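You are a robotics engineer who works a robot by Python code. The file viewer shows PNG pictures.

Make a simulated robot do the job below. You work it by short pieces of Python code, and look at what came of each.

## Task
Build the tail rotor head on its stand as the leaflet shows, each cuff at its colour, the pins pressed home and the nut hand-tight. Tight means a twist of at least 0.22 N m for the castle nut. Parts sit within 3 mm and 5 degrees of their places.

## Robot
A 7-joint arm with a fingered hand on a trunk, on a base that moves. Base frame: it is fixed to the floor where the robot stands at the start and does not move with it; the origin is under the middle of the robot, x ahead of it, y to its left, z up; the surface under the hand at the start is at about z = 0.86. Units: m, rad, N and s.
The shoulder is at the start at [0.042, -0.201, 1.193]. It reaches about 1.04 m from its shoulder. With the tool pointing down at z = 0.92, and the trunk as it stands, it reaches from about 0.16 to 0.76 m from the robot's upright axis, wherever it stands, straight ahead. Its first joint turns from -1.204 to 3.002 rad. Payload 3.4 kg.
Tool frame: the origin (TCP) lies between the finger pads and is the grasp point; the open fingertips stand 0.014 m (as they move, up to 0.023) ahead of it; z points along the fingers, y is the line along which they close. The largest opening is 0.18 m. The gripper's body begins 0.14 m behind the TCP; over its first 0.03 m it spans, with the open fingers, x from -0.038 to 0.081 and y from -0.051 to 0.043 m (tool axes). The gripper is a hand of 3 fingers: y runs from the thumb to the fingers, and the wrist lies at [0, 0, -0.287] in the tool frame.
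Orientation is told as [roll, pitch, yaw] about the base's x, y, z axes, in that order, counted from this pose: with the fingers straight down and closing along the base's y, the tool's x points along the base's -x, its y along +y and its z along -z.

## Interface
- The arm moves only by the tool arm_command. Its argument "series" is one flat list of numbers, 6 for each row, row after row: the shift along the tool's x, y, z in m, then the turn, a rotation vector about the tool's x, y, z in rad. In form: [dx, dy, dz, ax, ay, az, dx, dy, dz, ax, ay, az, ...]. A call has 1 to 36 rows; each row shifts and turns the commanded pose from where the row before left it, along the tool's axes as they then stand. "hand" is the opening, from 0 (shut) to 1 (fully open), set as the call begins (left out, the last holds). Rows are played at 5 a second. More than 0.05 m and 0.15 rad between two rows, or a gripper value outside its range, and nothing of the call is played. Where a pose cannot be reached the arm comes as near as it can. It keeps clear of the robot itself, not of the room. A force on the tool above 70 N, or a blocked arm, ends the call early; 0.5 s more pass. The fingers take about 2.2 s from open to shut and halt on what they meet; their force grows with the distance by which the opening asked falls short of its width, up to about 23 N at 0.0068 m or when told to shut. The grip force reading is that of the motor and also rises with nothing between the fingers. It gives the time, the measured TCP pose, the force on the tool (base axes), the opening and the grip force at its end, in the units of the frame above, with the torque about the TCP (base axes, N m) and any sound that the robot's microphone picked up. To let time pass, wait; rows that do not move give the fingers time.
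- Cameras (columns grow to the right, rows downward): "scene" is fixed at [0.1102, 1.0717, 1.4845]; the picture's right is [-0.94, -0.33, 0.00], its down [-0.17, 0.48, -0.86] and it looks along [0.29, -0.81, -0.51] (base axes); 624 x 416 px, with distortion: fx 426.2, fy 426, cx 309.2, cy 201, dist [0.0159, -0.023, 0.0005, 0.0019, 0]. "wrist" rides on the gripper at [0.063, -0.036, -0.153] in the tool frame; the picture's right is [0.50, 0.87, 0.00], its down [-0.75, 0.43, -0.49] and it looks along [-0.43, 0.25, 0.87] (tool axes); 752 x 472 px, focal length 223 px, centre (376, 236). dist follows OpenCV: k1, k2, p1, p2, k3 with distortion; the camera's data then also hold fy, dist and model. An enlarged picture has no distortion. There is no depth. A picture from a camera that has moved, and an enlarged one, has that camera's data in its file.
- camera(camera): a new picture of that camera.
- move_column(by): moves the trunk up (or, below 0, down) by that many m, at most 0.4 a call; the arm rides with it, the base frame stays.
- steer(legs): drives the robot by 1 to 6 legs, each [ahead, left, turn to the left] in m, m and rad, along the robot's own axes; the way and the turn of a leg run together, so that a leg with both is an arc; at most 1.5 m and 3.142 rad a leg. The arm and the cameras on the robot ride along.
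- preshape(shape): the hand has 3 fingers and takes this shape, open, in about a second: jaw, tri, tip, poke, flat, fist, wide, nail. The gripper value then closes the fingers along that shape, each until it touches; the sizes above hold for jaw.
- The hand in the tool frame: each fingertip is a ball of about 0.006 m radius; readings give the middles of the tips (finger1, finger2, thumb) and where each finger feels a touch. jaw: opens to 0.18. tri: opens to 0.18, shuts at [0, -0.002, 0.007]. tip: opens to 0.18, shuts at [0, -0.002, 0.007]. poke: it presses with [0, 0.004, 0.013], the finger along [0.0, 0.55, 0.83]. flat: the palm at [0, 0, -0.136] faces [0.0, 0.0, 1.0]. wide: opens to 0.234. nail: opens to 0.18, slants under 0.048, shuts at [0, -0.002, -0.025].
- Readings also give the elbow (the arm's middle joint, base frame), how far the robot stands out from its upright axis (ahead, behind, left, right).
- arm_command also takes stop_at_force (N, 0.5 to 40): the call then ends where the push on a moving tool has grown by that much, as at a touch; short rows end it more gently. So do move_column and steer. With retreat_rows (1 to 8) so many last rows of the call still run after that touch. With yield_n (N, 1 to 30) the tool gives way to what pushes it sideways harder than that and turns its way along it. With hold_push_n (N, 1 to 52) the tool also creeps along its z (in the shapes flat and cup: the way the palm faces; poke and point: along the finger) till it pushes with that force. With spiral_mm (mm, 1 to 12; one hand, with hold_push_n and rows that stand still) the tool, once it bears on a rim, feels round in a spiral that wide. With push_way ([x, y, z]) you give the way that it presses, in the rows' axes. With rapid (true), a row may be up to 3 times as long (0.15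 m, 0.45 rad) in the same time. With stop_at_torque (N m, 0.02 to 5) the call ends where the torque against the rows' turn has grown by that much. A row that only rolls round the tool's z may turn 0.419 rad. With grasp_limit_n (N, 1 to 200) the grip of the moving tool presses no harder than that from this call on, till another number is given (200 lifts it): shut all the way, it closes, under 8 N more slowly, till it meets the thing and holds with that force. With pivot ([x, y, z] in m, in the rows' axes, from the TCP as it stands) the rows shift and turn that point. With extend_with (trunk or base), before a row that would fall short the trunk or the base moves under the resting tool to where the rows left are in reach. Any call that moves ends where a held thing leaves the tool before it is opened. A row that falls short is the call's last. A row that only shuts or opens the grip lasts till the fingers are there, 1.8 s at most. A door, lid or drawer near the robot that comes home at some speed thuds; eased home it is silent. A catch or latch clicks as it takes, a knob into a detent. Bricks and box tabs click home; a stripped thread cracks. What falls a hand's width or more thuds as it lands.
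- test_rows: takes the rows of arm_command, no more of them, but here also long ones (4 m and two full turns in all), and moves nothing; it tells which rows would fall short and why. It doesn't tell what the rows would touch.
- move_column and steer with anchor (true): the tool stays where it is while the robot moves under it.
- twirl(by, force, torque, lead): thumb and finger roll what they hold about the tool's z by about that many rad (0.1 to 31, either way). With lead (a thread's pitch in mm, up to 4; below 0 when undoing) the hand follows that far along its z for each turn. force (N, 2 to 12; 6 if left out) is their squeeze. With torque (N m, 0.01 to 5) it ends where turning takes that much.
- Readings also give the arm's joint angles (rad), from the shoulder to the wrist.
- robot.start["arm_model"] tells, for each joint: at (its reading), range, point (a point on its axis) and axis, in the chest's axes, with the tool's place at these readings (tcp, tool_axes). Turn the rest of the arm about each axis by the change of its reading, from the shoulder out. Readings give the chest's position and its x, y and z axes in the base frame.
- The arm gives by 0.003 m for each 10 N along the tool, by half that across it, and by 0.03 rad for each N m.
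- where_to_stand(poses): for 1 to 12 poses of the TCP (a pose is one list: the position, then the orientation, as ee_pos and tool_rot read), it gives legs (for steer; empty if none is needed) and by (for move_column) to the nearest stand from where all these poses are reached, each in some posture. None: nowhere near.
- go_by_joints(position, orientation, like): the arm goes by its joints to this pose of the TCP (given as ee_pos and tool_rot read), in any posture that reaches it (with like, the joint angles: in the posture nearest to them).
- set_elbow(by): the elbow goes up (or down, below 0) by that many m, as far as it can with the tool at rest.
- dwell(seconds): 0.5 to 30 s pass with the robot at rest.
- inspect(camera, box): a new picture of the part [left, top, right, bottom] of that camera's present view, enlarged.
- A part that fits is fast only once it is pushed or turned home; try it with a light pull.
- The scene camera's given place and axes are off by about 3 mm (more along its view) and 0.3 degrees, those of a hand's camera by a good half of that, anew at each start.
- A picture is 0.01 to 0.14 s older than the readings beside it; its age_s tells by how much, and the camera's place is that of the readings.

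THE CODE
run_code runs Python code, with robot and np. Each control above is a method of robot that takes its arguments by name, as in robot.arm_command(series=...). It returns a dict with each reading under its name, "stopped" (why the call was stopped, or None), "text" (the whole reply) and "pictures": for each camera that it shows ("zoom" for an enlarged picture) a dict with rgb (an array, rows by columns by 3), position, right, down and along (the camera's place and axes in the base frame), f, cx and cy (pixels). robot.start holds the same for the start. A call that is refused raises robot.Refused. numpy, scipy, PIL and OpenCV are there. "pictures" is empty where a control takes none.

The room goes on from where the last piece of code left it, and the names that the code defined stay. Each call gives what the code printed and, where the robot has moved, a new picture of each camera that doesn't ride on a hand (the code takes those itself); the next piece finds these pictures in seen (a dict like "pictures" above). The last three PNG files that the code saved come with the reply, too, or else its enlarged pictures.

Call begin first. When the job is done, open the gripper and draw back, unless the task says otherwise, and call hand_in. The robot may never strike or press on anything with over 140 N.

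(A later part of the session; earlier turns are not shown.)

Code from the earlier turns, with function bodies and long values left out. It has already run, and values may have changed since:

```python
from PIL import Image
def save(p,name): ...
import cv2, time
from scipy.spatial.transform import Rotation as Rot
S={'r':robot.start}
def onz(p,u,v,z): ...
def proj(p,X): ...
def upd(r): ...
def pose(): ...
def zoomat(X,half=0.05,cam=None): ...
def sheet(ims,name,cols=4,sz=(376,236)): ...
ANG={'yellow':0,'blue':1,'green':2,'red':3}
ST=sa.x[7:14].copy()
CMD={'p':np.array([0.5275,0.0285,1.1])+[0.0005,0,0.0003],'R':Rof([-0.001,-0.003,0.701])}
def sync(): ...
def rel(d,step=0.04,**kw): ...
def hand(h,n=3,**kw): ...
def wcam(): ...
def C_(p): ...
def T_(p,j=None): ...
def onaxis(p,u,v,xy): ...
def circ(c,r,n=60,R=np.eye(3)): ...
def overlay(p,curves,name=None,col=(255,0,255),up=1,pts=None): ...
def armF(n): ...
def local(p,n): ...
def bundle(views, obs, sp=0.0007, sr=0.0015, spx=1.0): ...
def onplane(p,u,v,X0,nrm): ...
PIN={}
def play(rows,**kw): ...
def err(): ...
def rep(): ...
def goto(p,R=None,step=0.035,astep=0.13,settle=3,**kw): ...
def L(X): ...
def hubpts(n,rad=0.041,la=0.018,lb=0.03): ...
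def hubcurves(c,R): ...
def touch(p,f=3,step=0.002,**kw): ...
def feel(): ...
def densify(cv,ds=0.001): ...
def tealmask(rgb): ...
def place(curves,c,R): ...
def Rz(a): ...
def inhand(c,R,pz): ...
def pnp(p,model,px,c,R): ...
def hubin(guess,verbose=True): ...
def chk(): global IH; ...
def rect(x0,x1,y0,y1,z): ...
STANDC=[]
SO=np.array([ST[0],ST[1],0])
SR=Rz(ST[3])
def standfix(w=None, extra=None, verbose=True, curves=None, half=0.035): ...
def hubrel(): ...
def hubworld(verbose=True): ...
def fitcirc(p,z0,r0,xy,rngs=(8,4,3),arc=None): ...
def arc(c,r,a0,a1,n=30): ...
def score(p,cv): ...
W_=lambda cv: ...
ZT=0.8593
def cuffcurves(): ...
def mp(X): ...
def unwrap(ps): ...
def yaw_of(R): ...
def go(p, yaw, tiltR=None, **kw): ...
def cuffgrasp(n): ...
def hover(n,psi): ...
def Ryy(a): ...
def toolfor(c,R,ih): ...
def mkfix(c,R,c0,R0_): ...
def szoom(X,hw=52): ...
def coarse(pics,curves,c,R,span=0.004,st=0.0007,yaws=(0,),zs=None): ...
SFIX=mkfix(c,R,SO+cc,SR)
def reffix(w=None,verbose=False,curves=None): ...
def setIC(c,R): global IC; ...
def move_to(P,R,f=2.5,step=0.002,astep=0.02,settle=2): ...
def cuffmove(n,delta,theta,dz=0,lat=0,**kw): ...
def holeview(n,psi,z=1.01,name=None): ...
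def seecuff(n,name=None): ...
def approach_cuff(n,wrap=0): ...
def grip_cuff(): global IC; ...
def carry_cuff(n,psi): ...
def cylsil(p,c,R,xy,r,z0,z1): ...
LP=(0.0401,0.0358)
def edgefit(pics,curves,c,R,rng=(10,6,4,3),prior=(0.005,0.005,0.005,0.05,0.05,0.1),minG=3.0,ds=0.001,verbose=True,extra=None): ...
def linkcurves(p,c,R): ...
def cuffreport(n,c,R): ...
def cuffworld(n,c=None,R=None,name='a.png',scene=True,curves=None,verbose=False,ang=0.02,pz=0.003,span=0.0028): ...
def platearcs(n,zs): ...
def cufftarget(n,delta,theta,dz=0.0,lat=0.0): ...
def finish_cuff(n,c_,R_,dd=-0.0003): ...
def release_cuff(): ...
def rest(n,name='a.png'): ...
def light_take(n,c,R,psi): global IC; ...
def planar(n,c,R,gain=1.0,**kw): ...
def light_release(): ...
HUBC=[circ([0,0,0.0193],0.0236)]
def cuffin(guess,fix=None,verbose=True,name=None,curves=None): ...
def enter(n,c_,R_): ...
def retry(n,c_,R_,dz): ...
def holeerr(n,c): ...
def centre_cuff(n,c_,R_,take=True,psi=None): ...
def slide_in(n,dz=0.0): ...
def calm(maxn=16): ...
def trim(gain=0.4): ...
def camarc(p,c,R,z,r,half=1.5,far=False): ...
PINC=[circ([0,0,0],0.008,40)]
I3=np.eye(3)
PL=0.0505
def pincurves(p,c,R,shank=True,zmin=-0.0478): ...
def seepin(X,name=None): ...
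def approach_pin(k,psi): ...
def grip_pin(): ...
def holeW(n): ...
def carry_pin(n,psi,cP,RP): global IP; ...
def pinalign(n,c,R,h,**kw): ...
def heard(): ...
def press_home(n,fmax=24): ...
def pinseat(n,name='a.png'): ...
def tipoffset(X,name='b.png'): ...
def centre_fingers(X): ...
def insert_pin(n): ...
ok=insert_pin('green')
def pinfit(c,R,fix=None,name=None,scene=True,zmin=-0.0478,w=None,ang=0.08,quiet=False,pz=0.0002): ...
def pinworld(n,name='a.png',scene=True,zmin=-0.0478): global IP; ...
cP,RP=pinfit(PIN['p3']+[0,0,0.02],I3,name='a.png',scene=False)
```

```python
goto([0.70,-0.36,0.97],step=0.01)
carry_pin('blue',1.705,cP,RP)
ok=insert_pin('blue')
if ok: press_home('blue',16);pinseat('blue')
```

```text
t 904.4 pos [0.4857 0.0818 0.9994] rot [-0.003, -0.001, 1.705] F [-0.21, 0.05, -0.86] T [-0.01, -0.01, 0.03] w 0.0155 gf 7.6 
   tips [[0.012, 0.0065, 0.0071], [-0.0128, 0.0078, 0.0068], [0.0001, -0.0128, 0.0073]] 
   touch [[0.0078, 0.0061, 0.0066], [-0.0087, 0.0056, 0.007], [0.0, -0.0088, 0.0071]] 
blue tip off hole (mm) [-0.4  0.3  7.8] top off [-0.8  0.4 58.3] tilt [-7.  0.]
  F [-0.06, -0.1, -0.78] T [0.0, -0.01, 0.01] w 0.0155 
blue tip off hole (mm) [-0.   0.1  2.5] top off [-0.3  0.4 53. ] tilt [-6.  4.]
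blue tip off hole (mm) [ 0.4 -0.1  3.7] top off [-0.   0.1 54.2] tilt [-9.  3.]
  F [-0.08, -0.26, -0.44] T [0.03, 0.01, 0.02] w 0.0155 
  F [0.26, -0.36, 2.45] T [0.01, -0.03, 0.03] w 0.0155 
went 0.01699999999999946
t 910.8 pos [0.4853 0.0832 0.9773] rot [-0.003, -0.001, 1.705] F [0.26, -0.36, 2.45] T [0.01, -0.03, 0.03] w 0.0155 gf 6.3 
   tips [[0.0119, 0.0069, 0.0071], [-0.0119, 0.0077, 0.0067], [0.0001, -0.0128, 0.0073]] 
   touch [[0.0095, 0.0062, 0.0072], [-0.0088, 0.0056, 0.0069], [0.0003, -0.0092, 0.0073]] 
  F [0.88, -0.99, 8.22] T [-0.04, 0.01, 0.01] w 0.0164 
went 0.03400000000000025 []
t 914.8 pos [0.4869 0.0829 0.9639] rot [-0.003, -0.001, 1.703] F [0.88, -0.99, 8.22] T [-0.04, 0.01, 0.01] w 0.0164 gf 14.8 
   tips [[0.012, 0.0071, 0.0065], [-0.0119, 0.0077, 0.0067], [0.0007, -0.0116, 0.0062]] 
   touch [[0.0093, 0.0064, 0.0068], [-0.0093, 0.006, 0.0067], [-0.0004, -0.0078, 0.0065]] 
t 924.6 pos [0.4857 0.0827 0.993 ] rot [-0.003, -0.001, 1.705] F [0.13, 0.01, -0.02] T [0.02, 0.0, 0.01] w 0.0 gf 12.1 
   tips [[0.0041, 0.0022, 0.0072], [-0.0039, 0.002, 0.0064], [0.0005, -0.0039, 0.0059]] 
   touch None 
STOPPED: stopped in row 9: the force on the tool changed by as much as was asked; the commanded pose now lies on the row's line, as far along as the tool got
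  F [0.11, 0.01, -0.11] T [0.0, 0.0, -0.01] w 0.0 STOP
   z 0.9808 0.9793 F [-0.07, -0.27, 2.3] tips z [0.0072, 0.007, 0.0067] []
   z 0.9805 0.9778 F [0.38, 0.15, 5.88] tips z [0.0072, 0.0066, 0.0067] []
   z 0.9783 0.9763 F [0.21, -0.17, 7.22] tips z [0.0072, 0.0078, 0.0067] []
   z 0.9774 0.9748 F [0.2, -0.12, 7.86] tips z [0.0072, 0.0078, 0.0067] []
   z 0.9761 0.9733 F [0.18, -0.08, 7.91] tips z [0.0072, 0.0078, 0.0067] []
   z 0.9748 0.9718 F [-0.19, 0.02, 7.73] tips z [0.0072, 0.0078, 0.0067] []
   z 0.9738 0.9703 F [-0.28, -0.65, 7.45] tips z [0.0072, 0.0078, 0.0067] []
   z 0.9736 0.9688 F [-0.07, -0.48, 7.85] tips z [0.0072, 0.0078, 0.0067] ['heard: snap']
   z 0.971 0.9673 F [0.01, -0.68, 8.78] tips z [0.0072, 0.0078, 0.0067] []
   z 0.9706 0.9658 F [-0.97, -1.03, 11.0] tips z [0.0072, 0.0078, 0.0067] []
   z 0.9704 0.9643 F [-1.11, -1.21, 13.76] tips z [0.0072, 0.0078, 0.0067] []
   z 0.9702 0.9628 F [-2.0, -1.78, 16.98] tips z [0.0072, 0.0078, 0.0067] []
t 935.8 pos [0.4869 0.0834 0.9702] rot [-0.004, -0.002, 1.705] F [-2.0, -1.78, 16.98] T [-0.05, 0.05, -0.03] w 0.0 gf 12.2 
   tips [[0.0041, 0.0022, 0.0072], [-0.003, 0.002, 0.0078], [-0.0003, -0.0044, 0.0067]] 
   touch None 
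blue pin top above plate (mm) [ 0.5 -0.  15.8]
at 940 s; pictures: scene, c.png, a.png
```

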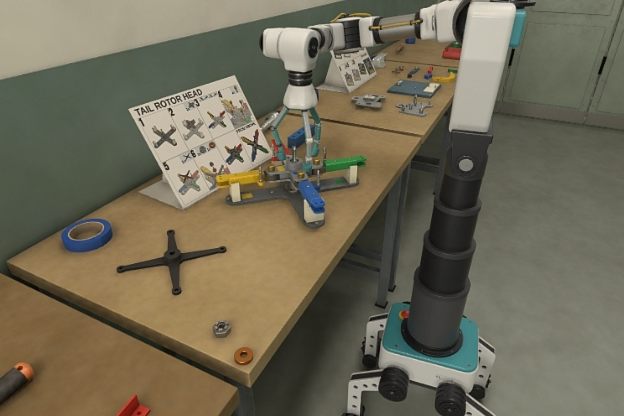

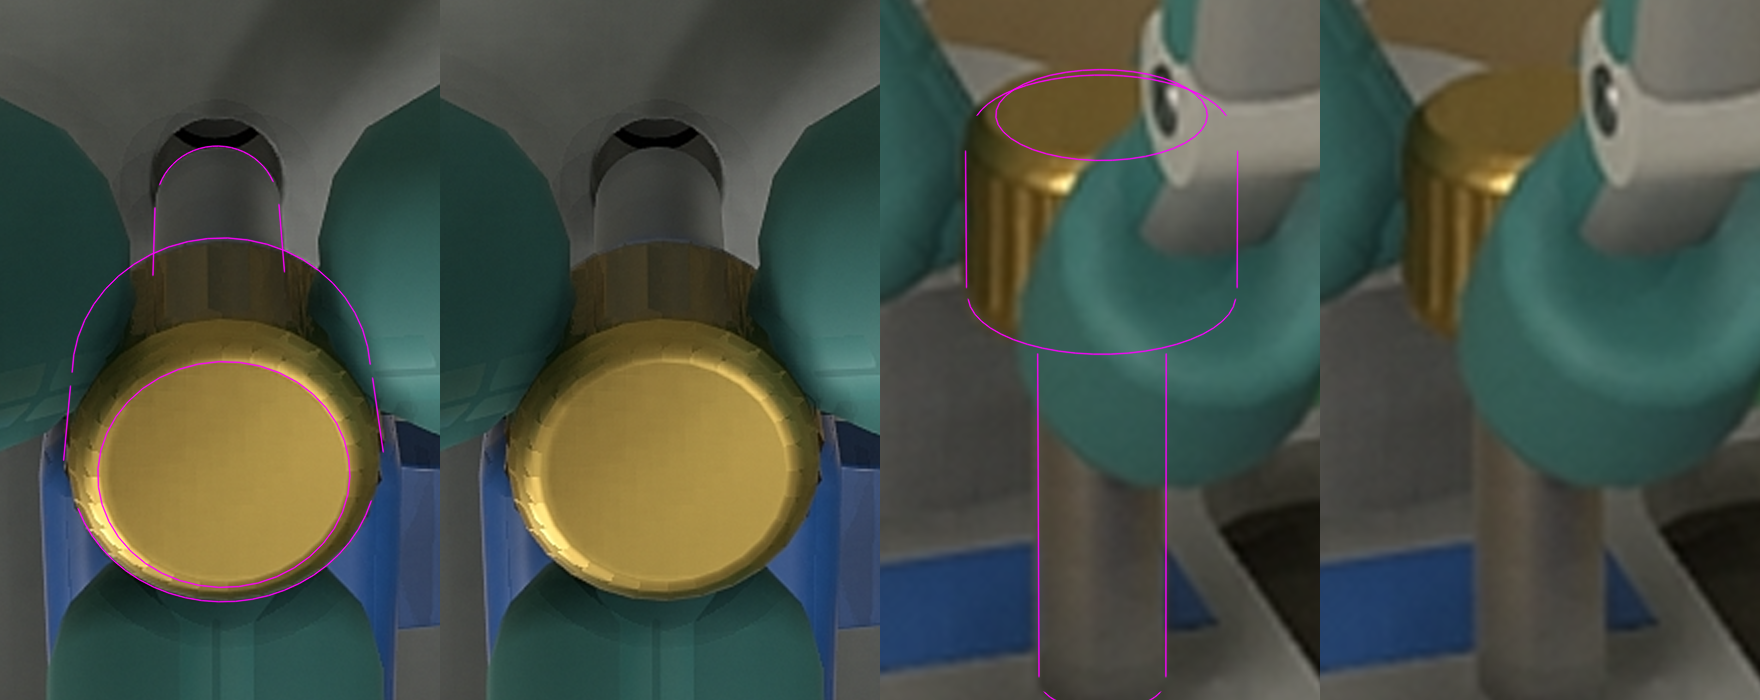

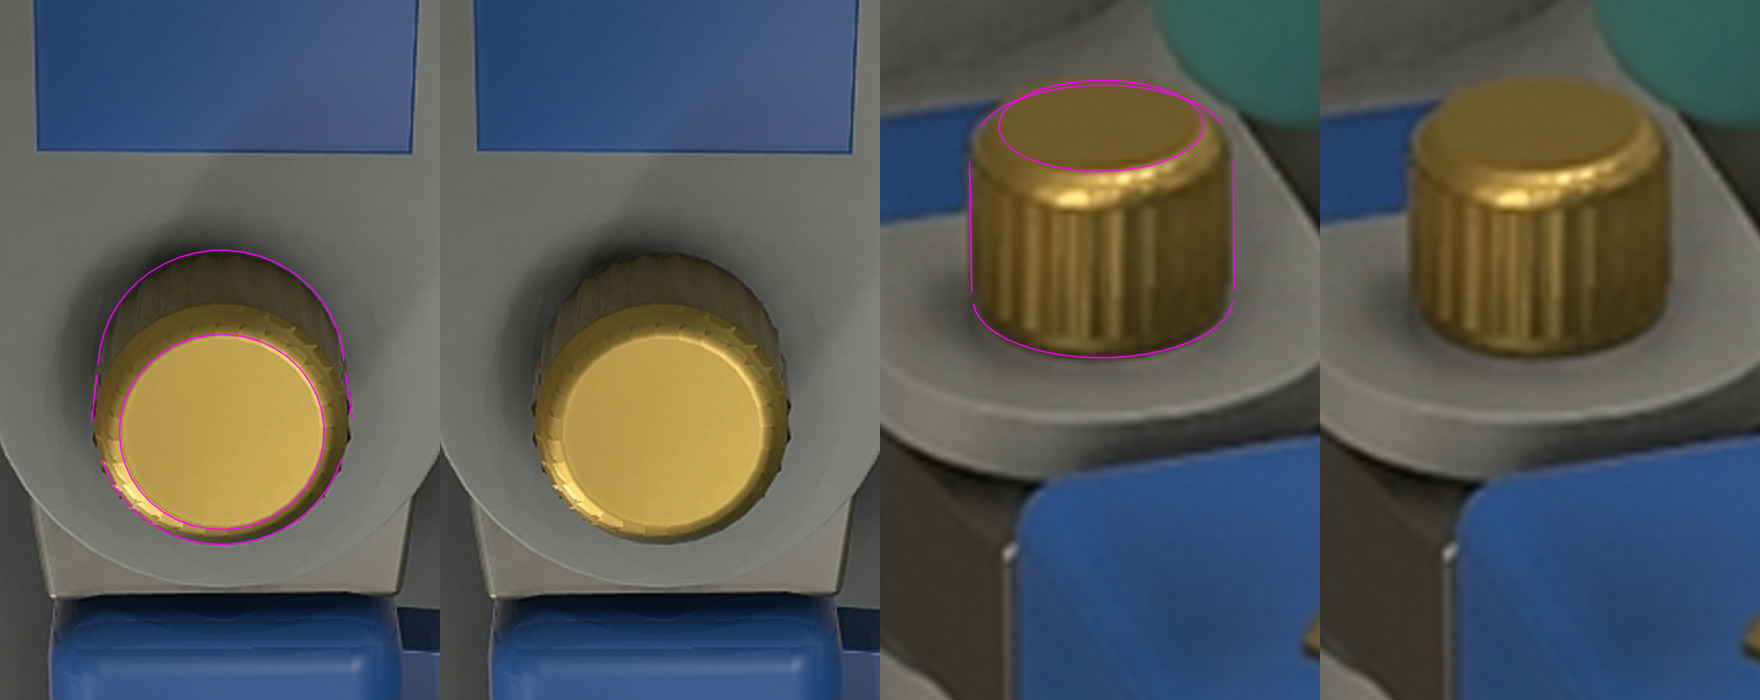

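```python
goto([CMD['p'][0],CMD['p'][1],1.06],step=0.02)
go([0.6,-0.42,1.06],2.4,step=0.025)
approach_pin('p4',2.4);centre_fingers(PIN['p4'])
grip_pin()
cP,RP=pinfit(PIN['p4']+[0,0,0.02],I3,name='a.png',scene=False)
```

```text
pin [ 0.6486 -0.5235  0.9098]
pin [ 0.6497 -0.5228  0.9098]
pin [ 0.6506 -0.5227  0.9098]
pin [ 0.6489 -0.5231  0.9098]
  F [0.08, -0.52, -0.18] T [0.01, 0.02, 0.02] w 0.0473 
t 964.9 pos [ 0.6485 -0.5226  0.9097] rot [0.0, 0.0, 2.393] F [0.08, 0.13, -0.09] T [0.0, 0.02, -0.02] w 0.0473 gf 0.0 
   tips [[0.0264, 0.0145, 0.0071], [-0.0246, 0.0147, 0.0072], [0.0, -0.0304, 0.0067]] 
   touch None 
pin minus fingers (mm) [ 0.6 -2.   0. ] by reading [ 0.9 -0.4]
  F [-0.3, -0.15, -0.33] T [0.01, 0.02, 0.0] w 0.0473 
pin minus fingers (mm) [ 0.6  0.4 -0. ] by reading [-1.9  1.3]
t 970.3 pos [ 0.6513 -0.5243  0.9117] rot [0.0, 0.0, 2.393] F [0.12, -0.09, -0.03] T [0.01, -0.01, -0.01] w 0.0228 gf 0.0 
   tips [[0.0162, 0.0093, 0.0066], [-0.0164, 0.0095, 0.0078], [-0.0002, -0.0181, 0.0089]] 
   touch None 
t 972.5 pos [ 0.6513 -0.5244  0.9115] rot [0.0, 0.0, 2.393] F [-0.08, 0.23, 0.12] T [-0.01, 0.02, 0.03] w 0.0142 gf 6.5 
   tips [[0.0128, 0.0085, 0.0064], [-0.0124, 0.0069, 0.0076], [0.0, -0.0128, 0.0071]] 
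   touch [[0.0092, 0.0062, 0.0071], [-0.0096, 0.0049, 0.0079], [-0.0001, -0.0087, 0.0067]] 
t 975.1 pos [ 0.65   -0.5249  0.9313] rot [0.0, 0.0, 2.393] F [0.11, 0.21, -0.36] T [-0.02, 0.02, -0.01] w 0.0148 gf 7.0 
   tips [[0.0128, 0.0085, 0.0064], [-0.0124, 0.0069, 0.0076], [0.0, -0.0128, 0.0071]] 
   touch [[0.0094, 0.0055, 0.0072], [-0.0093, 0.0045, 0.0078], [0.0005, -0.0081, 0.0073]] 
pin top [ 0.6501 -0.5243  0.9295] tilt [-11.  -8.] tip [ 0.6507 -0.5239  0.879 ]
at 975 s; pictures: scene, b.png, a.png
```

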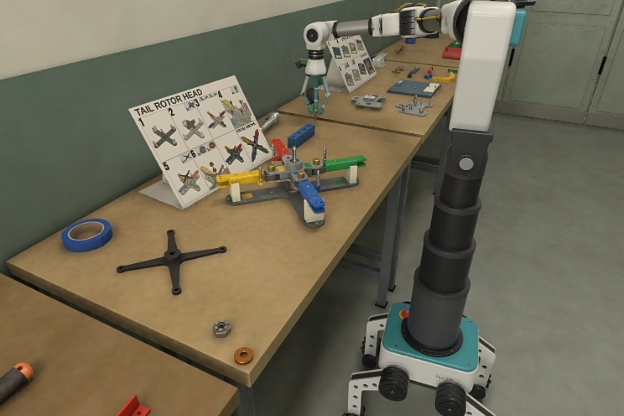

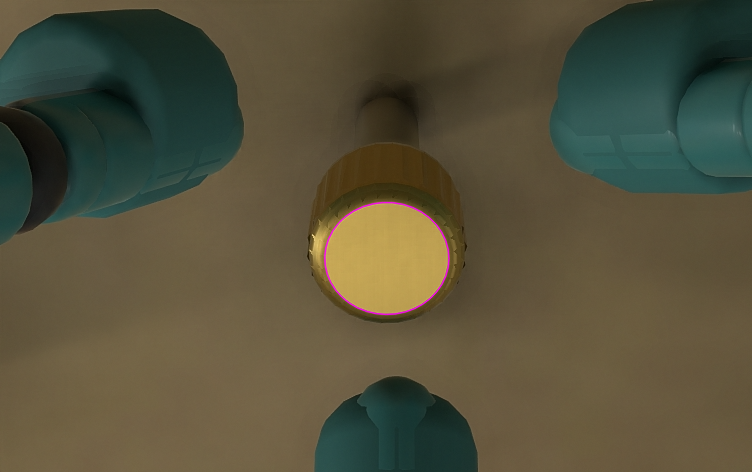

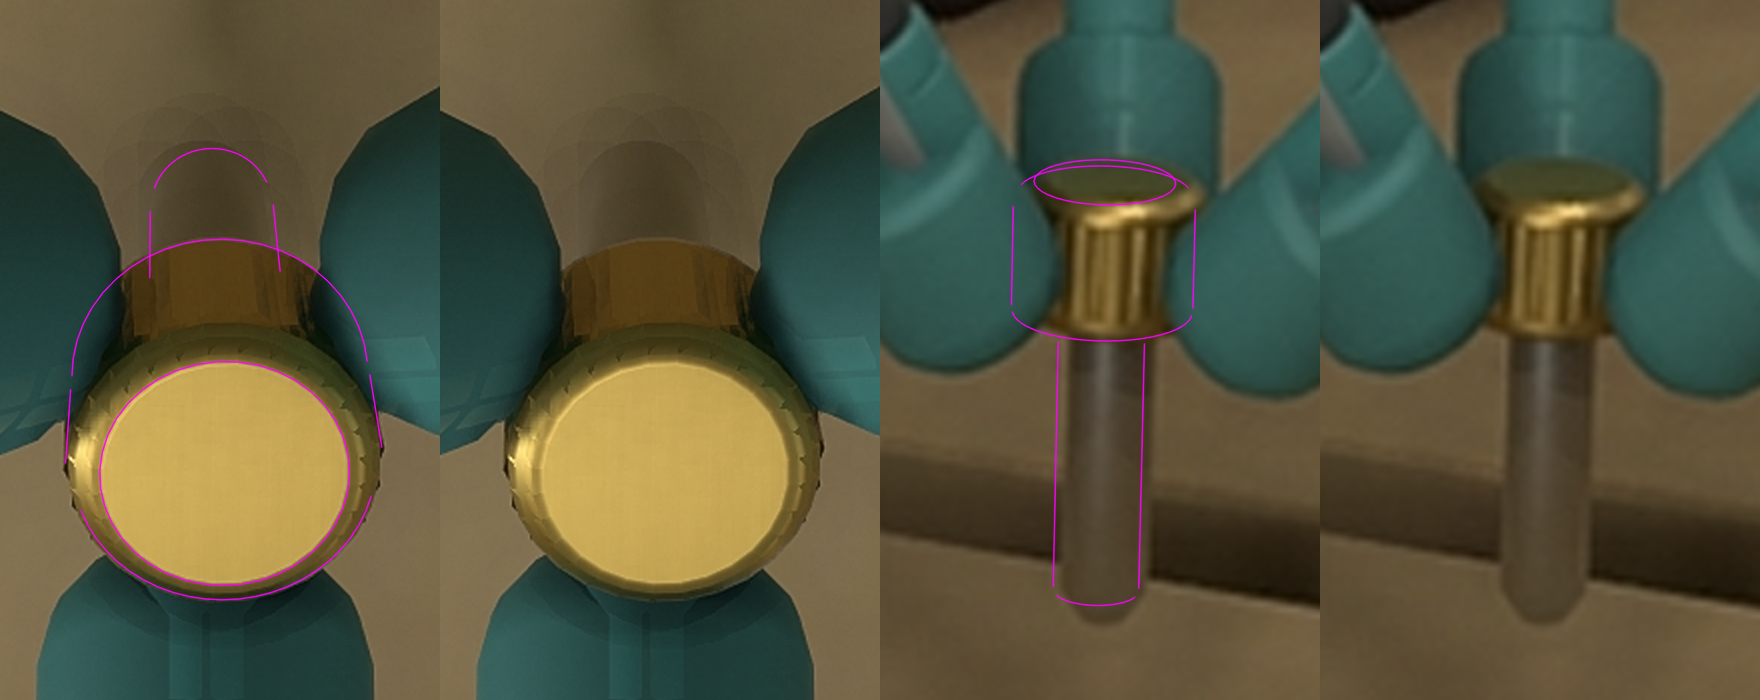

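```python
goto([0.62,-0.48,0.98],step=0.01)
carry_pin('red',2.75,cP,RP)
ok=insert_pin('red')
if ok: press_home('red',16);pinseat('red')
```

```text
t 991.7 pos [ 0.5686 -0.0259  1.0005] rot [-0.006, 0.002, 2.751] F [-0.11, -0.02, -0.59] T [0.0, 0.0, -0.01] w 0.0143 gf 7.4 
   tips [[0.0128, 0.0076, 0.0064], [-0.0117, 0.0074, 0.0077], [0.0, -0.0128, 0.0071]] 
   touch [[0.0107, 0.0044, 0.0072], [-0.0077, 0.0052, 0.008], [0.0015, -0.0088, 0.0072]] 
red tip off hole (mm) [1.  0.8 7.2] top off [-0.2 -0.3 57.7] tilt [-24. -22.]
  F [-0.13, -0.05, -0.7] T [-0.03, -0.01, -0.03] w 0.0143 
red tip off hole (mm) [-0.8 -0.2  3.4] top off [-0.2 -0.2 53.9] tilt [13.  0.]
red tip off hole (mm) [-0.5 -0.1  3.5] top off [-0.2 -0.2 54. ] tilt [ 6. -2.]
  F [0.23, 0.23, -0.78] T [-0.06, 0.0, -0.01] w 0.0143 
  F [0.39, 0.1, 1.55] T [0.01, -0.02, 0.0] w 0.0167 
went 0.01699999999999946
t 998.0 pos [ 0.5681 -0.024   0.9779] rot [0.03, -0.015, 2.751] F [0.39, 0.1, 1.55] T [0.01, -0.02, 0.0] w 0.0167 gf 7.2 
   tips [[0.0134, 0.0082, 0.0066], [-0.0119, 0.0076, 0.0071], [0.0, -0.0128, 0.0071]] 
   touch [[0.0103, 0.0056, 0.0066], [-0.0078, 0.0049, 0.0065], [0.0, -0.0089, 0.0073]] 
  F [-0.27, -0.18, 7.11] T [0.01, 0.01, 0.02] w 0.0167 
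went 0.03400000000000025 []
t 1002.7 pos [ 0.5674 -0.0239  0.9659] rot [0.028, -0.014, 2.75] F [-0.27, -0.18, 7.11] T [0.01, 0.01, 0.02] w 0.0167 gf 15.1 
   tips [[0.0129, 0.0066, 0.006], [-0.011, 0.0069, 0.0063], [0.0004, -0.0118, 0.0058]] 
   touch [[0.0094, 0.0047, 0.006], [-0.0066, 0.0049, 0.0065], [-0.0012, -0.0086, 0.0066]] 
t 1012.4 pos [ 0.5661 -0.0252  0.993 ] rot [0.004, -0.004, 2.751] F [-0.2, 0.06, -0.06] T [0.02, -0.02, -0.02] w 0.0 gf 12.4 
   tips [[0.0051, 0.0036, 0.0068], [-0.0028, 0.0038, 0.0089], [0.0, -0.0035, 0.0068]] 
   touch None 
STOPPED: stopped in row 8: the force on the tool changed by as much as was asked; the commanded pose now lies on the row's line, as far along as the tool got
  F [0.32, 0.32, 0.94] T [-0.03, 0.01, 0.0] w 0.0 STOP
   z 0.9819 0.9805 F [-0.07, 0.14, 1.66] tips z [0.0068, 0.0066, 0.0068] []
   z 0.9815 0.979 F [-0.39, 0.76, 5.51] tips z [0.0068, 0.0066, 0.0068] []
   z 0.9813 0.9775 F [-0.19, -0.3, 7.19] tips z [0.0068, 0.0066, 0.0068] []
   z 0.9791 0.976 F [0.27, -0.53, 6.61] tips z [0.0068, 0.0066, 0.0068] []
   z 0.9776 0.9745 F [0.02, -0.06, 7.58] tips z [0.0068, 0.0066, 0.0068] []
   z 0.9772 0.973 F [-0.12, 0.41, 6.81] tips z [0.0068, 0.0066, 0.0068] []
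   z 0.9747 0.9715 F [-1.01, 0.07, 7.18] tips z [0.0068, 0.0066, 0.0068] []
   z 0.9743 0.97 F [0.02, -0.36, 6.48] tips z [0.0068, 0.0066, 0.0068] []
   z 0.9718 0.9685 F [-0.76, -0.41, 7.84] tips z [0.0068, 0.0066, 0.0068] ['heard: snap']
   z 0.9718 0.967 F [0.19, -0.61, 8.75] tips z [0.0068, 0.0066, 0.0068] []
   z 0.9716 0.9655 F [0.13, -0.74, 11.83] tips z [0.0068, 0.0073, 0.0068] []
   z 0.9718 0.964 F [-0.01, 0.09, 13.79] tips z [0.0068, 0.0073, 0.0068] []
   z 0.9715 0.9625 F [0.44, -1.49, 16.05] tips z [0.0068, 0.0073, 0.0068] []
t 1024.4 pos [ 0.5673 -0.0249  0.9715] rot [0.0, -0.002, 2.751] F [0.44, -1.49, 16.05] T [0.02, 0.03, 0.05] w 0.0 gf 12.2 
   tips [[0.0051, 0.0036, 0.0068], [-0.0016, 0.0034, 0.0073], [0.0, -0.0035, 0.0068]] 
   touch None 
red pin top above plate (mm) [-0.6 -0.2 15.3]
at 1029 s; pictures: scene, c.png, a.png
```

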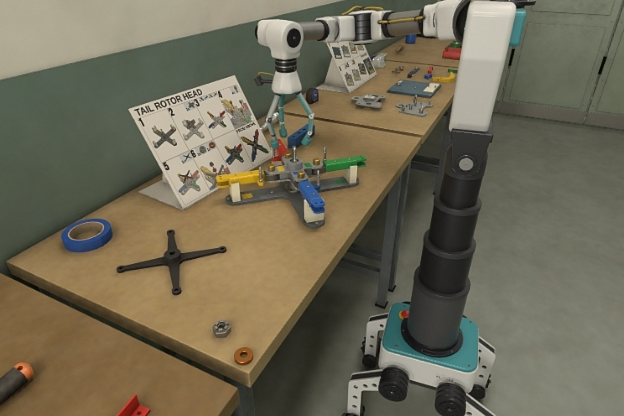

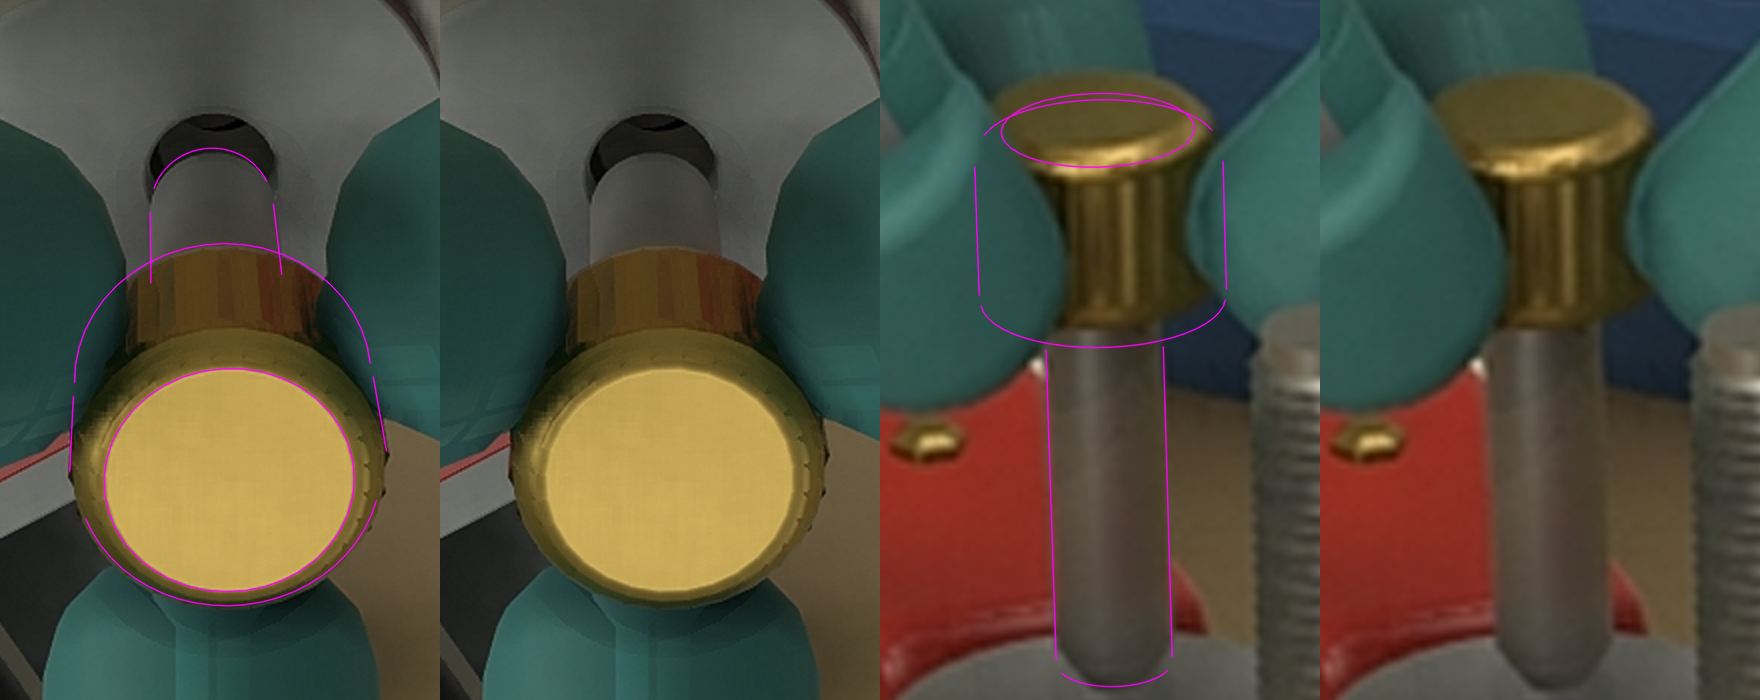

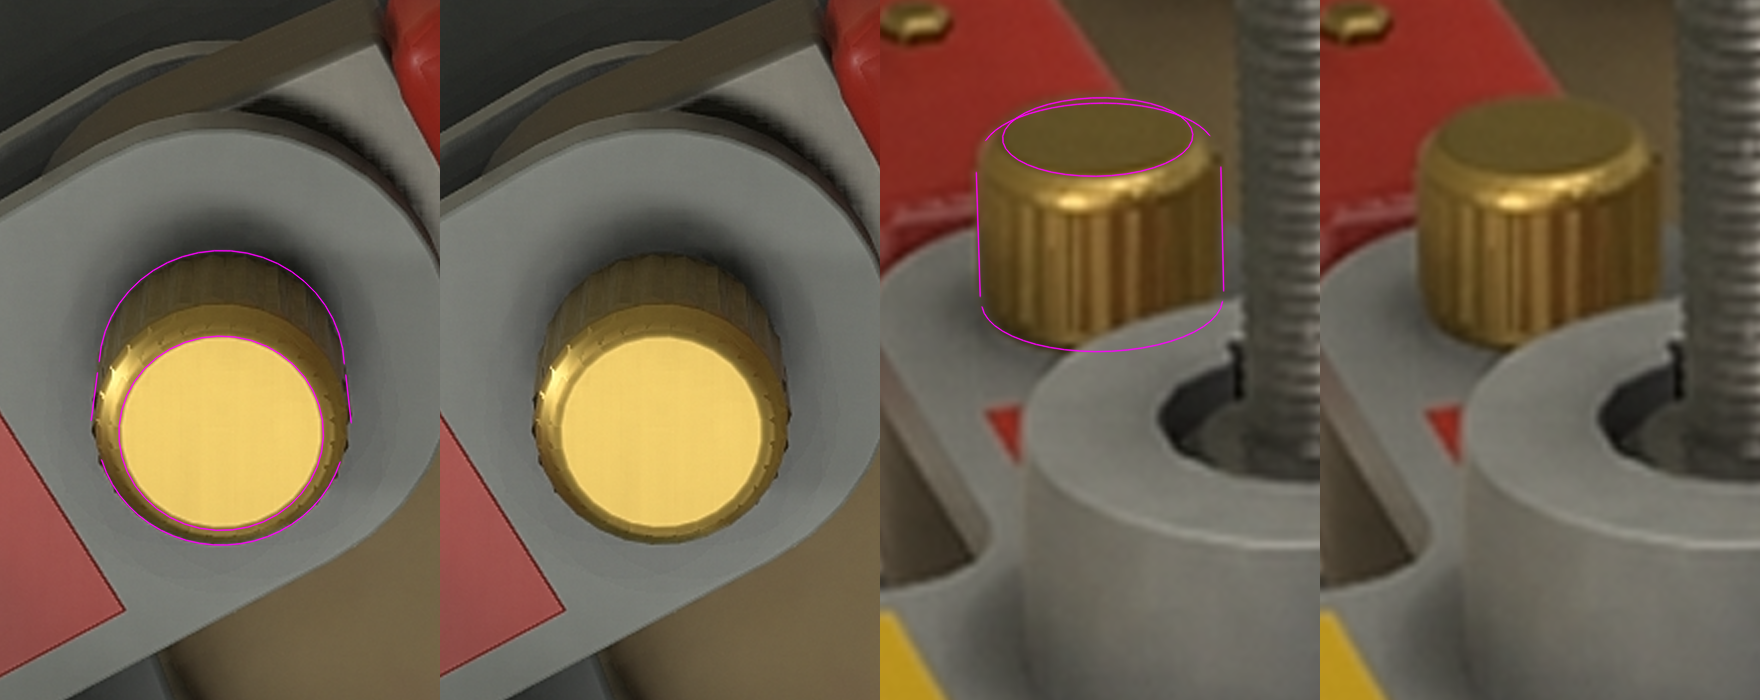

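```python
goto([CMD['p'][0],CMD['p'][1],1.07],step=0.02)
go([0.52,-0.15,1.11],1.5,step=0.025,hand=0.8,grasp_limit_n=200)
r=upd(robot.steer(legs=[[-0.025,0.385,0]]));print(r['robot x, y, heading'],r['stopped'])
upd(robot.dwell(seconds=4));calm();sync()
go([ST[0],ST[1],1.07],1.5,step=0.02);trim();rep()
cH,RH,z=hubworld()
def linkW(n): o_,Rm=armF(n);return o_+Rm@[0.1082,0.0358,0.9152]
def seelinks(name='a.png'):
    w=wcam();fix,_=reffix(w);out={};ims=[]
    for n in ANG:
        o_,Rm=armF(n);c=linkW(n)-Rm@[*LP,0]
        p=fix(T_(zoomat(linkW(n)+[0,0,0.04],0.02,w)));s=SFIX(szoom(linkW(n)+[0,0,0.04]))
        c,R=edgefit([p,s],[],c,Rm,rng=(8,5,3,2),prior=(0.002,0.002,0.0005,1e-4,1e-4,1e-4),extra=linkcurves,ds=0.0005,verbose=False)
        X=c+R@[*LP,0];out[n]=X;print(n,'link off nominal',(Rm.T@(X-linkW(n))*1000).round(1))
        for q,up in((p,1),(s,3)):
            u=(proj(q,X+[0,0,0.04])[0]*up).astype(int);im=overlay(q,place(linkcurves(q,c,R),c,R),up=up);im=np.pad(im,((200,200),(200,200),(0,0)));ims.append(im[u[1]+20:u[1]+380,u[0]+80:u[0]+320])
    Image.fromarray(np.vstack([np.hstack(ims[0::2]),np.hstack(ims[1::2])])).save(name);return out
LK=seelinks();save(wcam(),'b.png')
```

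```text
[0.0429, 0.3866, 0.004] None
1045.9 [ 0.8  0.1 -0.4  2.8 -2.6  0.6] [0.0435, 0.3817, 1.3402] [0.0075, -0.0056, 1.0] [0.0429, 0.3864, 0.004] [1.351, 1.194, -1.232, 1.7, -1.641, 1.705, 0.557]
edgefit n 306 inl 277 med 0.5 dx [-0.5  0.1  0.5 -2.  -0.9 -0.3]
edgefit n 584 inl 546 med 0.23 dx [ -0.    0.1   0.8  -4.4  -0.5 -10.7]
hub top centre off [-0.   0.1] z 0.9413 rot [ -4.  -1. -11.]
yellow link off nominal [ 0.  -0.2  0.9]
blue link off nominal [-0.5 -0.3  1.4]
green link off nominal [-0.4 -0.2  0.6]
red link off nominal [ 0.  -0.5  0.6]
at 1046 s; pictures: scene, a.png, b.png
```

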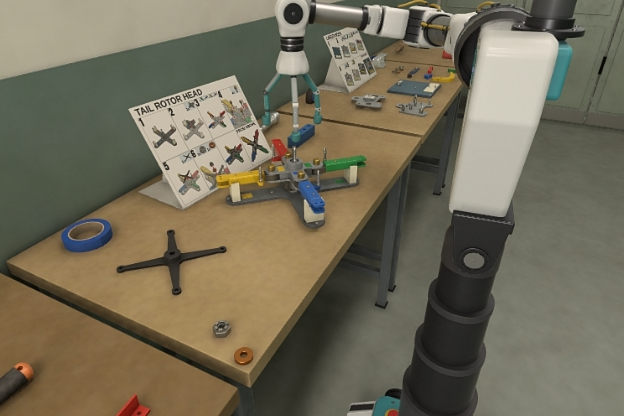

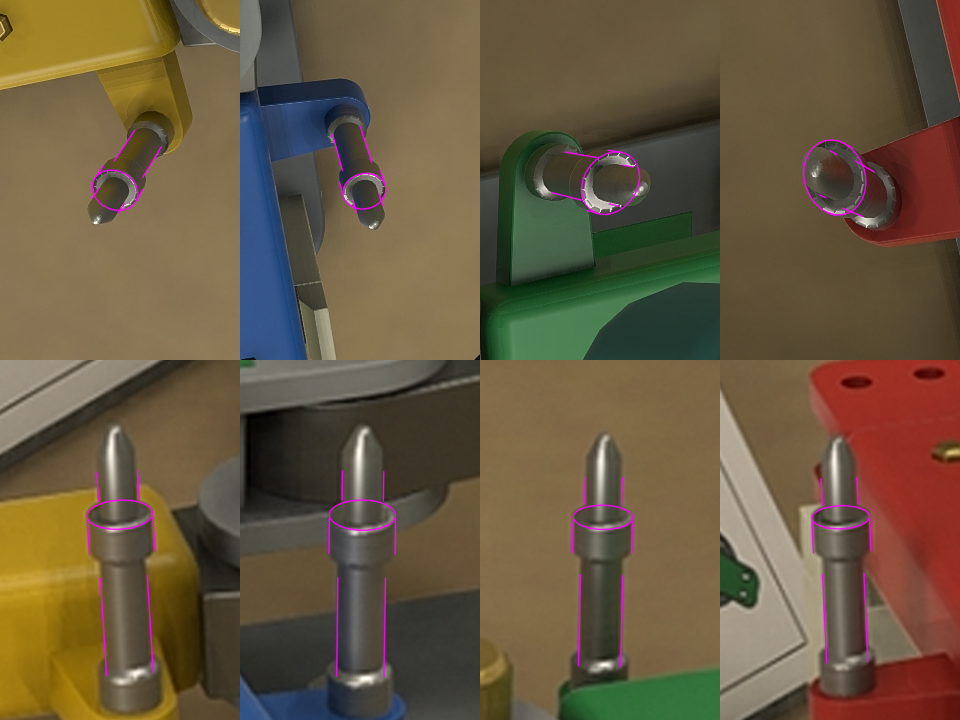

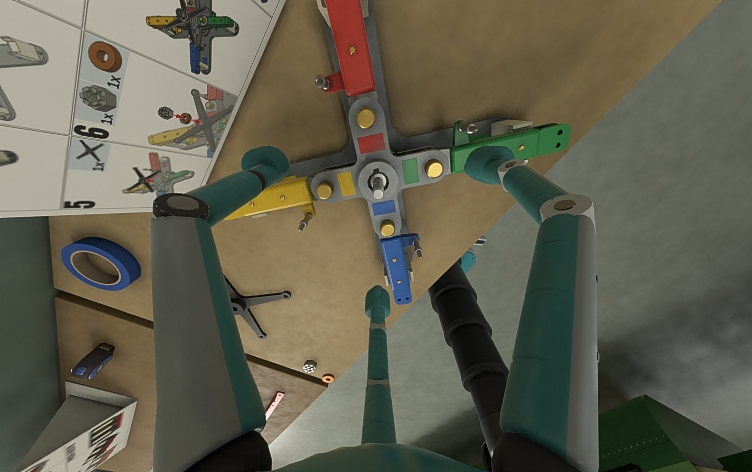

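```python
HUBW=(np.array([ST[0],ST[1]+0.0001,0.9413]),Rz(-0.011)@SR)
HUBC3=[HUBC[0]]+HUBC[1::2]
REFC=STANDC+[(x@HUBW[1].T+HUBW[0]-SO)@SR for x in HUBC3]
SP0=np.array([0.672,0.435,0.87]);SV=[]
go([0.56,0.35,1.07],1.5,step=0.025,hand=1.0)
for (x,y,z_,yw) in [(0.665,0.43,1.02,1.0),(0.665,0.44,1.02,2.7),(0.60,0.42,1.0,0.3)]:
    go([x,y,z_],yw,step=0.025);trim();w=wcam()
    SV.append((T_(zoomat(SP0,0.135,w)),T_(zoomat(SP0,0.02,w))))
sheet([p['rgb'] for s in SV for p in s],'a.png',2,(752,472))
s=SFIX(szoom(SP0,60));save(s,'b.png')
```

```text
at 1063 s; pictures: scene, a.png, b.png
```

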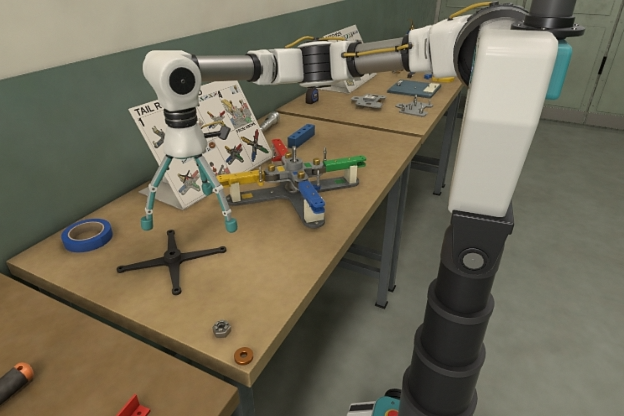

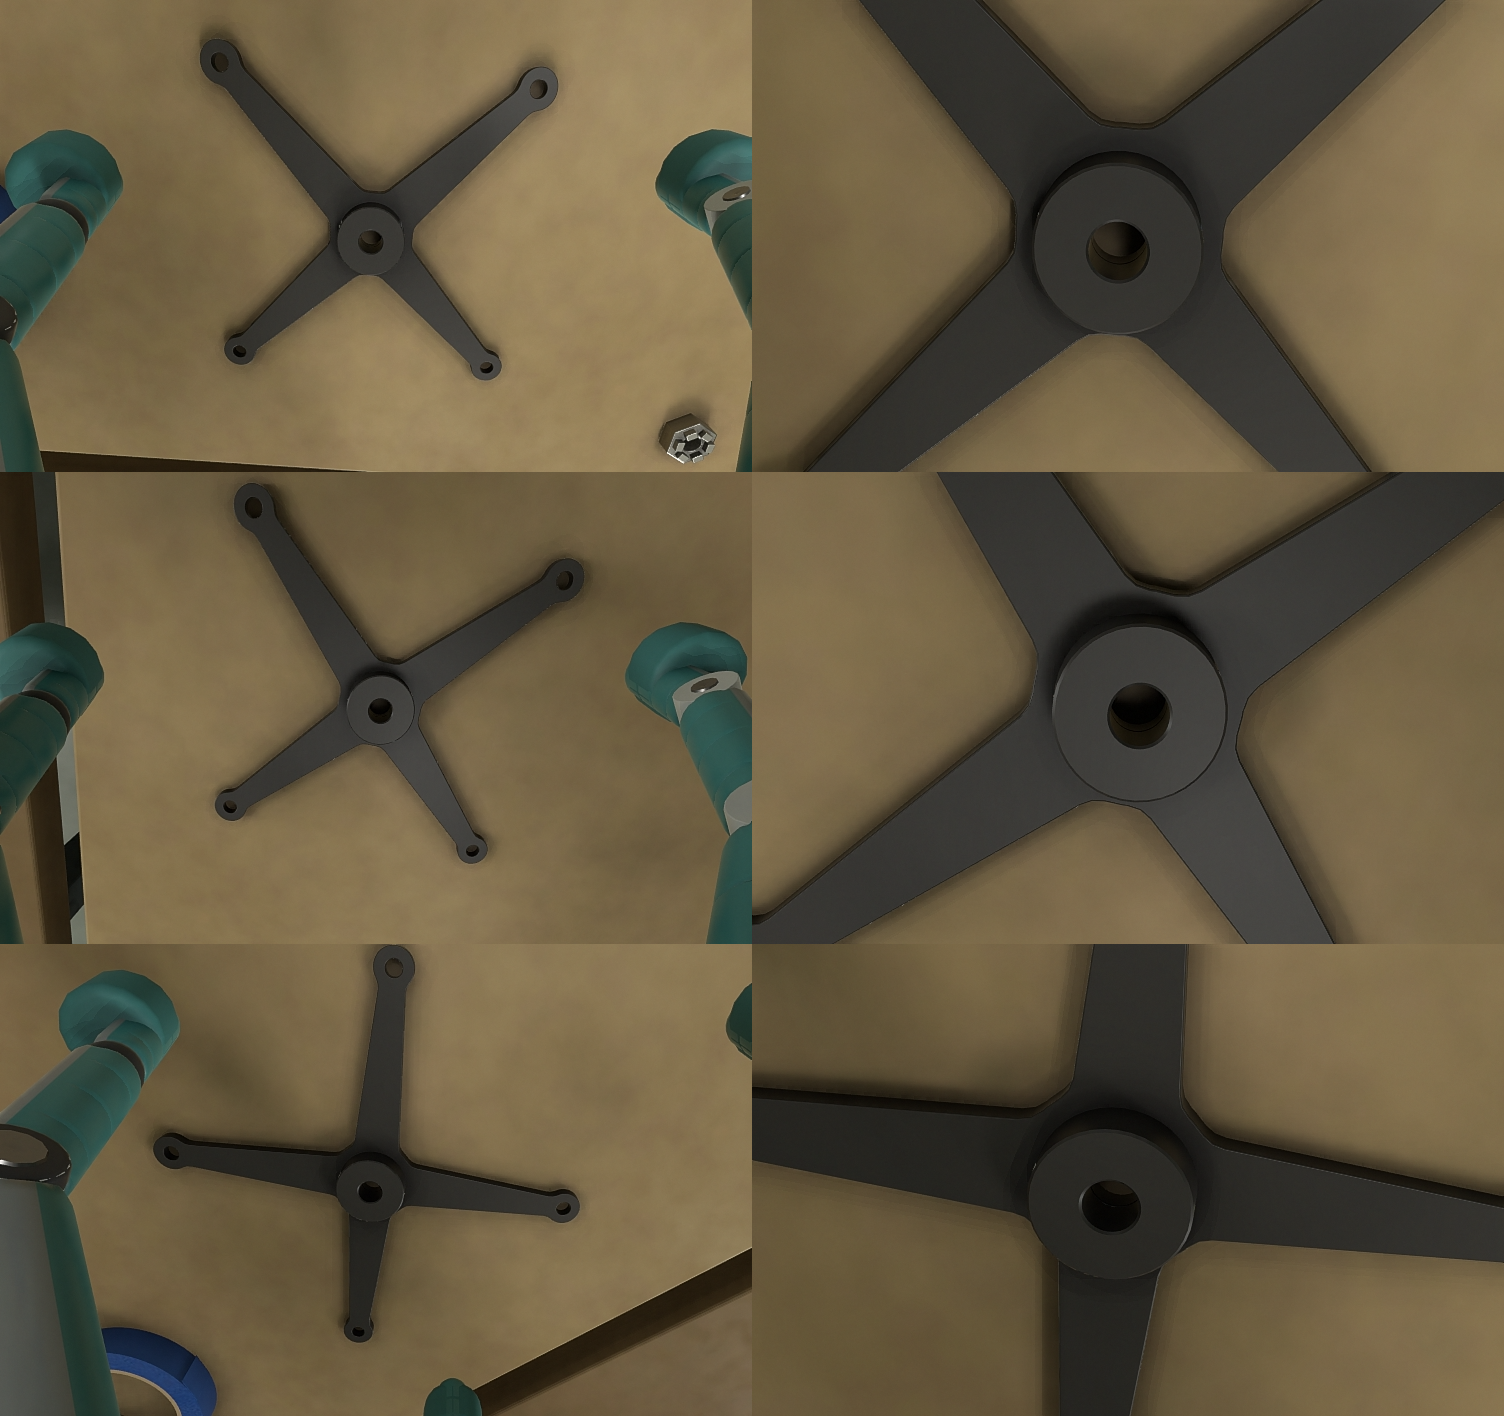

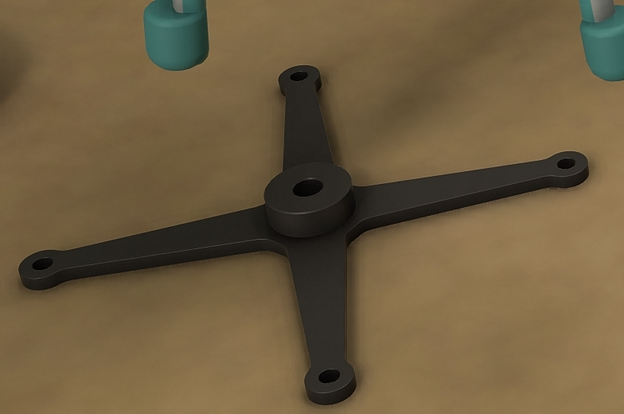

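```python
vs=[s[0] for s in SV]+[s]
pts=[[(219.5,61.5),(538.5,89),(486,367.5),(239.5,351.5)],[(253.5,507-472),(564.5,580-472),(472,850.5-472),(230,806.5-472)],[(394,968-944),(562.5,1208.5-944),(358.5,1331.5-944),(171,1153-944)],[(299,76),(566,163),(329,376),(42,263)]]
ref=[onz(vs[0],u,v,0.866) for u,v in pts[0]];ob={k:[] for k in range(4)}
for i in range(4):
    for u,v in pts[i]:
        X=onz(vs[i],u,v,0.866);k=int(np.argmin([np.linalg.norm(X-r_) for r_ in ref]));ob[k].append((i,u,v))
ob['b']=[(0,371,241.5),(1,380,711-472),(2,370.5,1192-944),(3,308,187)]
Sx,sv2=bundle(vs,ob)
cs=np.mean([Sx[k] for k in range(4)],0);print(cs,Sx['b'])
angs=[np.arctan2(*(Sx[k]-cs)[1::-1]) for k in range(4)];print(angs,[np.linalg.norm((Sx[k]-cs)[:2]) for k in range(4)],[Sx[k][2] for k in range(4)])
sth=np.angle(np.mean(np.exp(4j*np.array(angs))))/4;print(sth)
zb=Sx['b'][2];za=cs[2]
p=SV[0][1]
for nm,u,v,z_ in [('boss',1034-752,250,zb),('boss',1201-752,250,zb),('bore',1086-752,251,zb),('bore',1150-752,251,zb),('corner',1015-752,235,za),('corner',1222-752,240,za)]:
    print(nm,np.linalg.norm((onz(p,u,v,z_)-onz(p,1118-752,250,zb))[:2]))
for nm,u,v in [('eye',200,61),('hole',211,61),('neck',218,81)]: print(nm,np.linalg.norm((onz(vs[0],u,v,za)-onz(vs[0],219.5,61.5,za))[:2]))
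```

```text
bundle rms px 0.26380951051745954
[0.675 0.433 0.866] [0.6747 0.4331 0.88  ]
[np.float64(-0.9059061194080634), np.float64(-2.47785142552762), np.float64(2.2356943350860354), np.float64(0.6666057220727527)] [np.float64(0.11387844632559596), np.float64(0.11382379001549671), np.float64(0.11355239721077637), np.float64(0.11382476818702501)] [np.float64(0.8655622673594547), np.float64(0.8661324145081496), np.float64(0.8659588586556027), np.float64(0.8661796745135382)]
0.665033790307077
boss 0.01847924417612219
boss 0.018255715430998576
bore 0.007048596176198452
bore 0.007041499824974033
corner 0.024008007726880085
corner 0.023515854496199445
eye 0.00967746695575469
hole 0.004204160501448403
neck 0.00871888529261484
at 1063 s; pictures: none, as the robot has not moved
```

```python
SPC=[circ([0,0,0.0207],0.0183),circ([0,0,0.0207],0.0068,40)]
for k in range(4):
    Rk=Rz(k*np.pi/2)
    SPC+= [x@Rk.T for x in (circ([0.1138,0,0.0067],0.0042,30),arc([0.1138,0,0.0067],0.0095,-2.2,2.2))]
def spzooms(c,R,w,fix=None):
    zs=[T_(zoomat(c+R@[0,0,0.015],0.02,w))]
    for k in range(4):
        X=c+R@(Rz(k*np.pi/2)@[0.1138,0,0.0067]);u=proj(w,X)[0]
        if 10<u[0]<742 and 10<u[1]<462: zs.append(T_(zoomat(X,0.015,w)))
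    return [fix(z) for z in zs] if fix else zs
def spfit(c,R,fix=None,name=None,flat=False,scene=False,w=None,span=0.0035):
    w=w or wcam();zs=spzooms(c,R,w,fix)
    c,R=coarse(zs,SPC,c,R,span=span,yaws=np.arange(-0.024,0.025,0.008),zs=[0] if flat else [-0.002,-0.001,0,0.001,0.002])
    pr=(0.004,0.004,0.0006,0.001,0.001,0.05) if flat else (0.004,0.004,0.003,0.03,0.03,0.05)
    ss=[SFIX(szoom(c+R@(Rz(k*np.pi/2)@[0.06,0,0.01]))) for k in range(4)] if scene else []
    c,R=edgefit(zs,SPC,c,R,rng=(12,8,5,3),prior=pr,ds=0.0007,verbose=False,minG=2)
    if scene: c,R=edgefit(zs+ss,SPC,c,R,rng=(5,4,3,2),prior=pr,ds=0.0007,verbose=False,minG=2)
    if name:
        ims=[]
        for z in zs+ss[:3]:
            z=dict(z);z['rgb']=(255*(z['rgb']/255.)**0.7).astype(np.uint8);ims.append(overlay(z,place(SPC,c,R)))
        sheet(ims,name,3 if not scene else 4,(564,354) if not scene else (470,300))
    print('spider',c,Rot.from_matrix(R).as_euler('xyz'));return c,R
cS=np.r_[cs[:2],ZT];RS=Rz(sth);E=[]
for z_ in (0.96,0.935,0.915):
    go([cS[0],cS[1],z_],0.97,hand=0.33,step=0.02);trim(0.3);c,R=spfit(cS,RS,flat=True,name='a.png');E.append(c)
cS=np.mean(E,0);RS=R
go([cS[0],cS[1],0.9],0.97,step=0.005);trim(0.2)
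st=move_to([cS[0],cS[1],0.876],CMD['R'],f=3,step=0.0015);feel()
```

```text
spider [0.6745 0.4332 0.8596] [-0.0013  0.0013  0.6661]
spider [0.6731 0.4327 0.8602] [-0.0014  0.0009  0.6647]
spider [0.6732 0.4321 0.8597] [-0.0005  0.0019  0.6649]
STOPPED: stopped in row 16: the force on the tool changed by as much as was asked; the commanded pose now lies on the row's line, as far along as the tool got
  F [0.17, -0.13, 1.4] T [-0.02, 0.06, 0.05] w 0.0596 STOP
t 1076.6 pos [0.6735 0.4331 0.8803] rot [-0.003, 0.005, 0.975] F [0.17, -0.13, 1.4] T [-0.02, 0.06, 0.05] w 0.0596 gf 0.1 
   tips [[0.0313, 0.0187, 0.0074], [-0.0315, 0.0176, 0.0079], [-0.0002, -0.0356, 0.0069]] 
   touch [[0.0316, 0.019, 0.0143], None, None]
at 1077 s; pictures: scene, a.png
```

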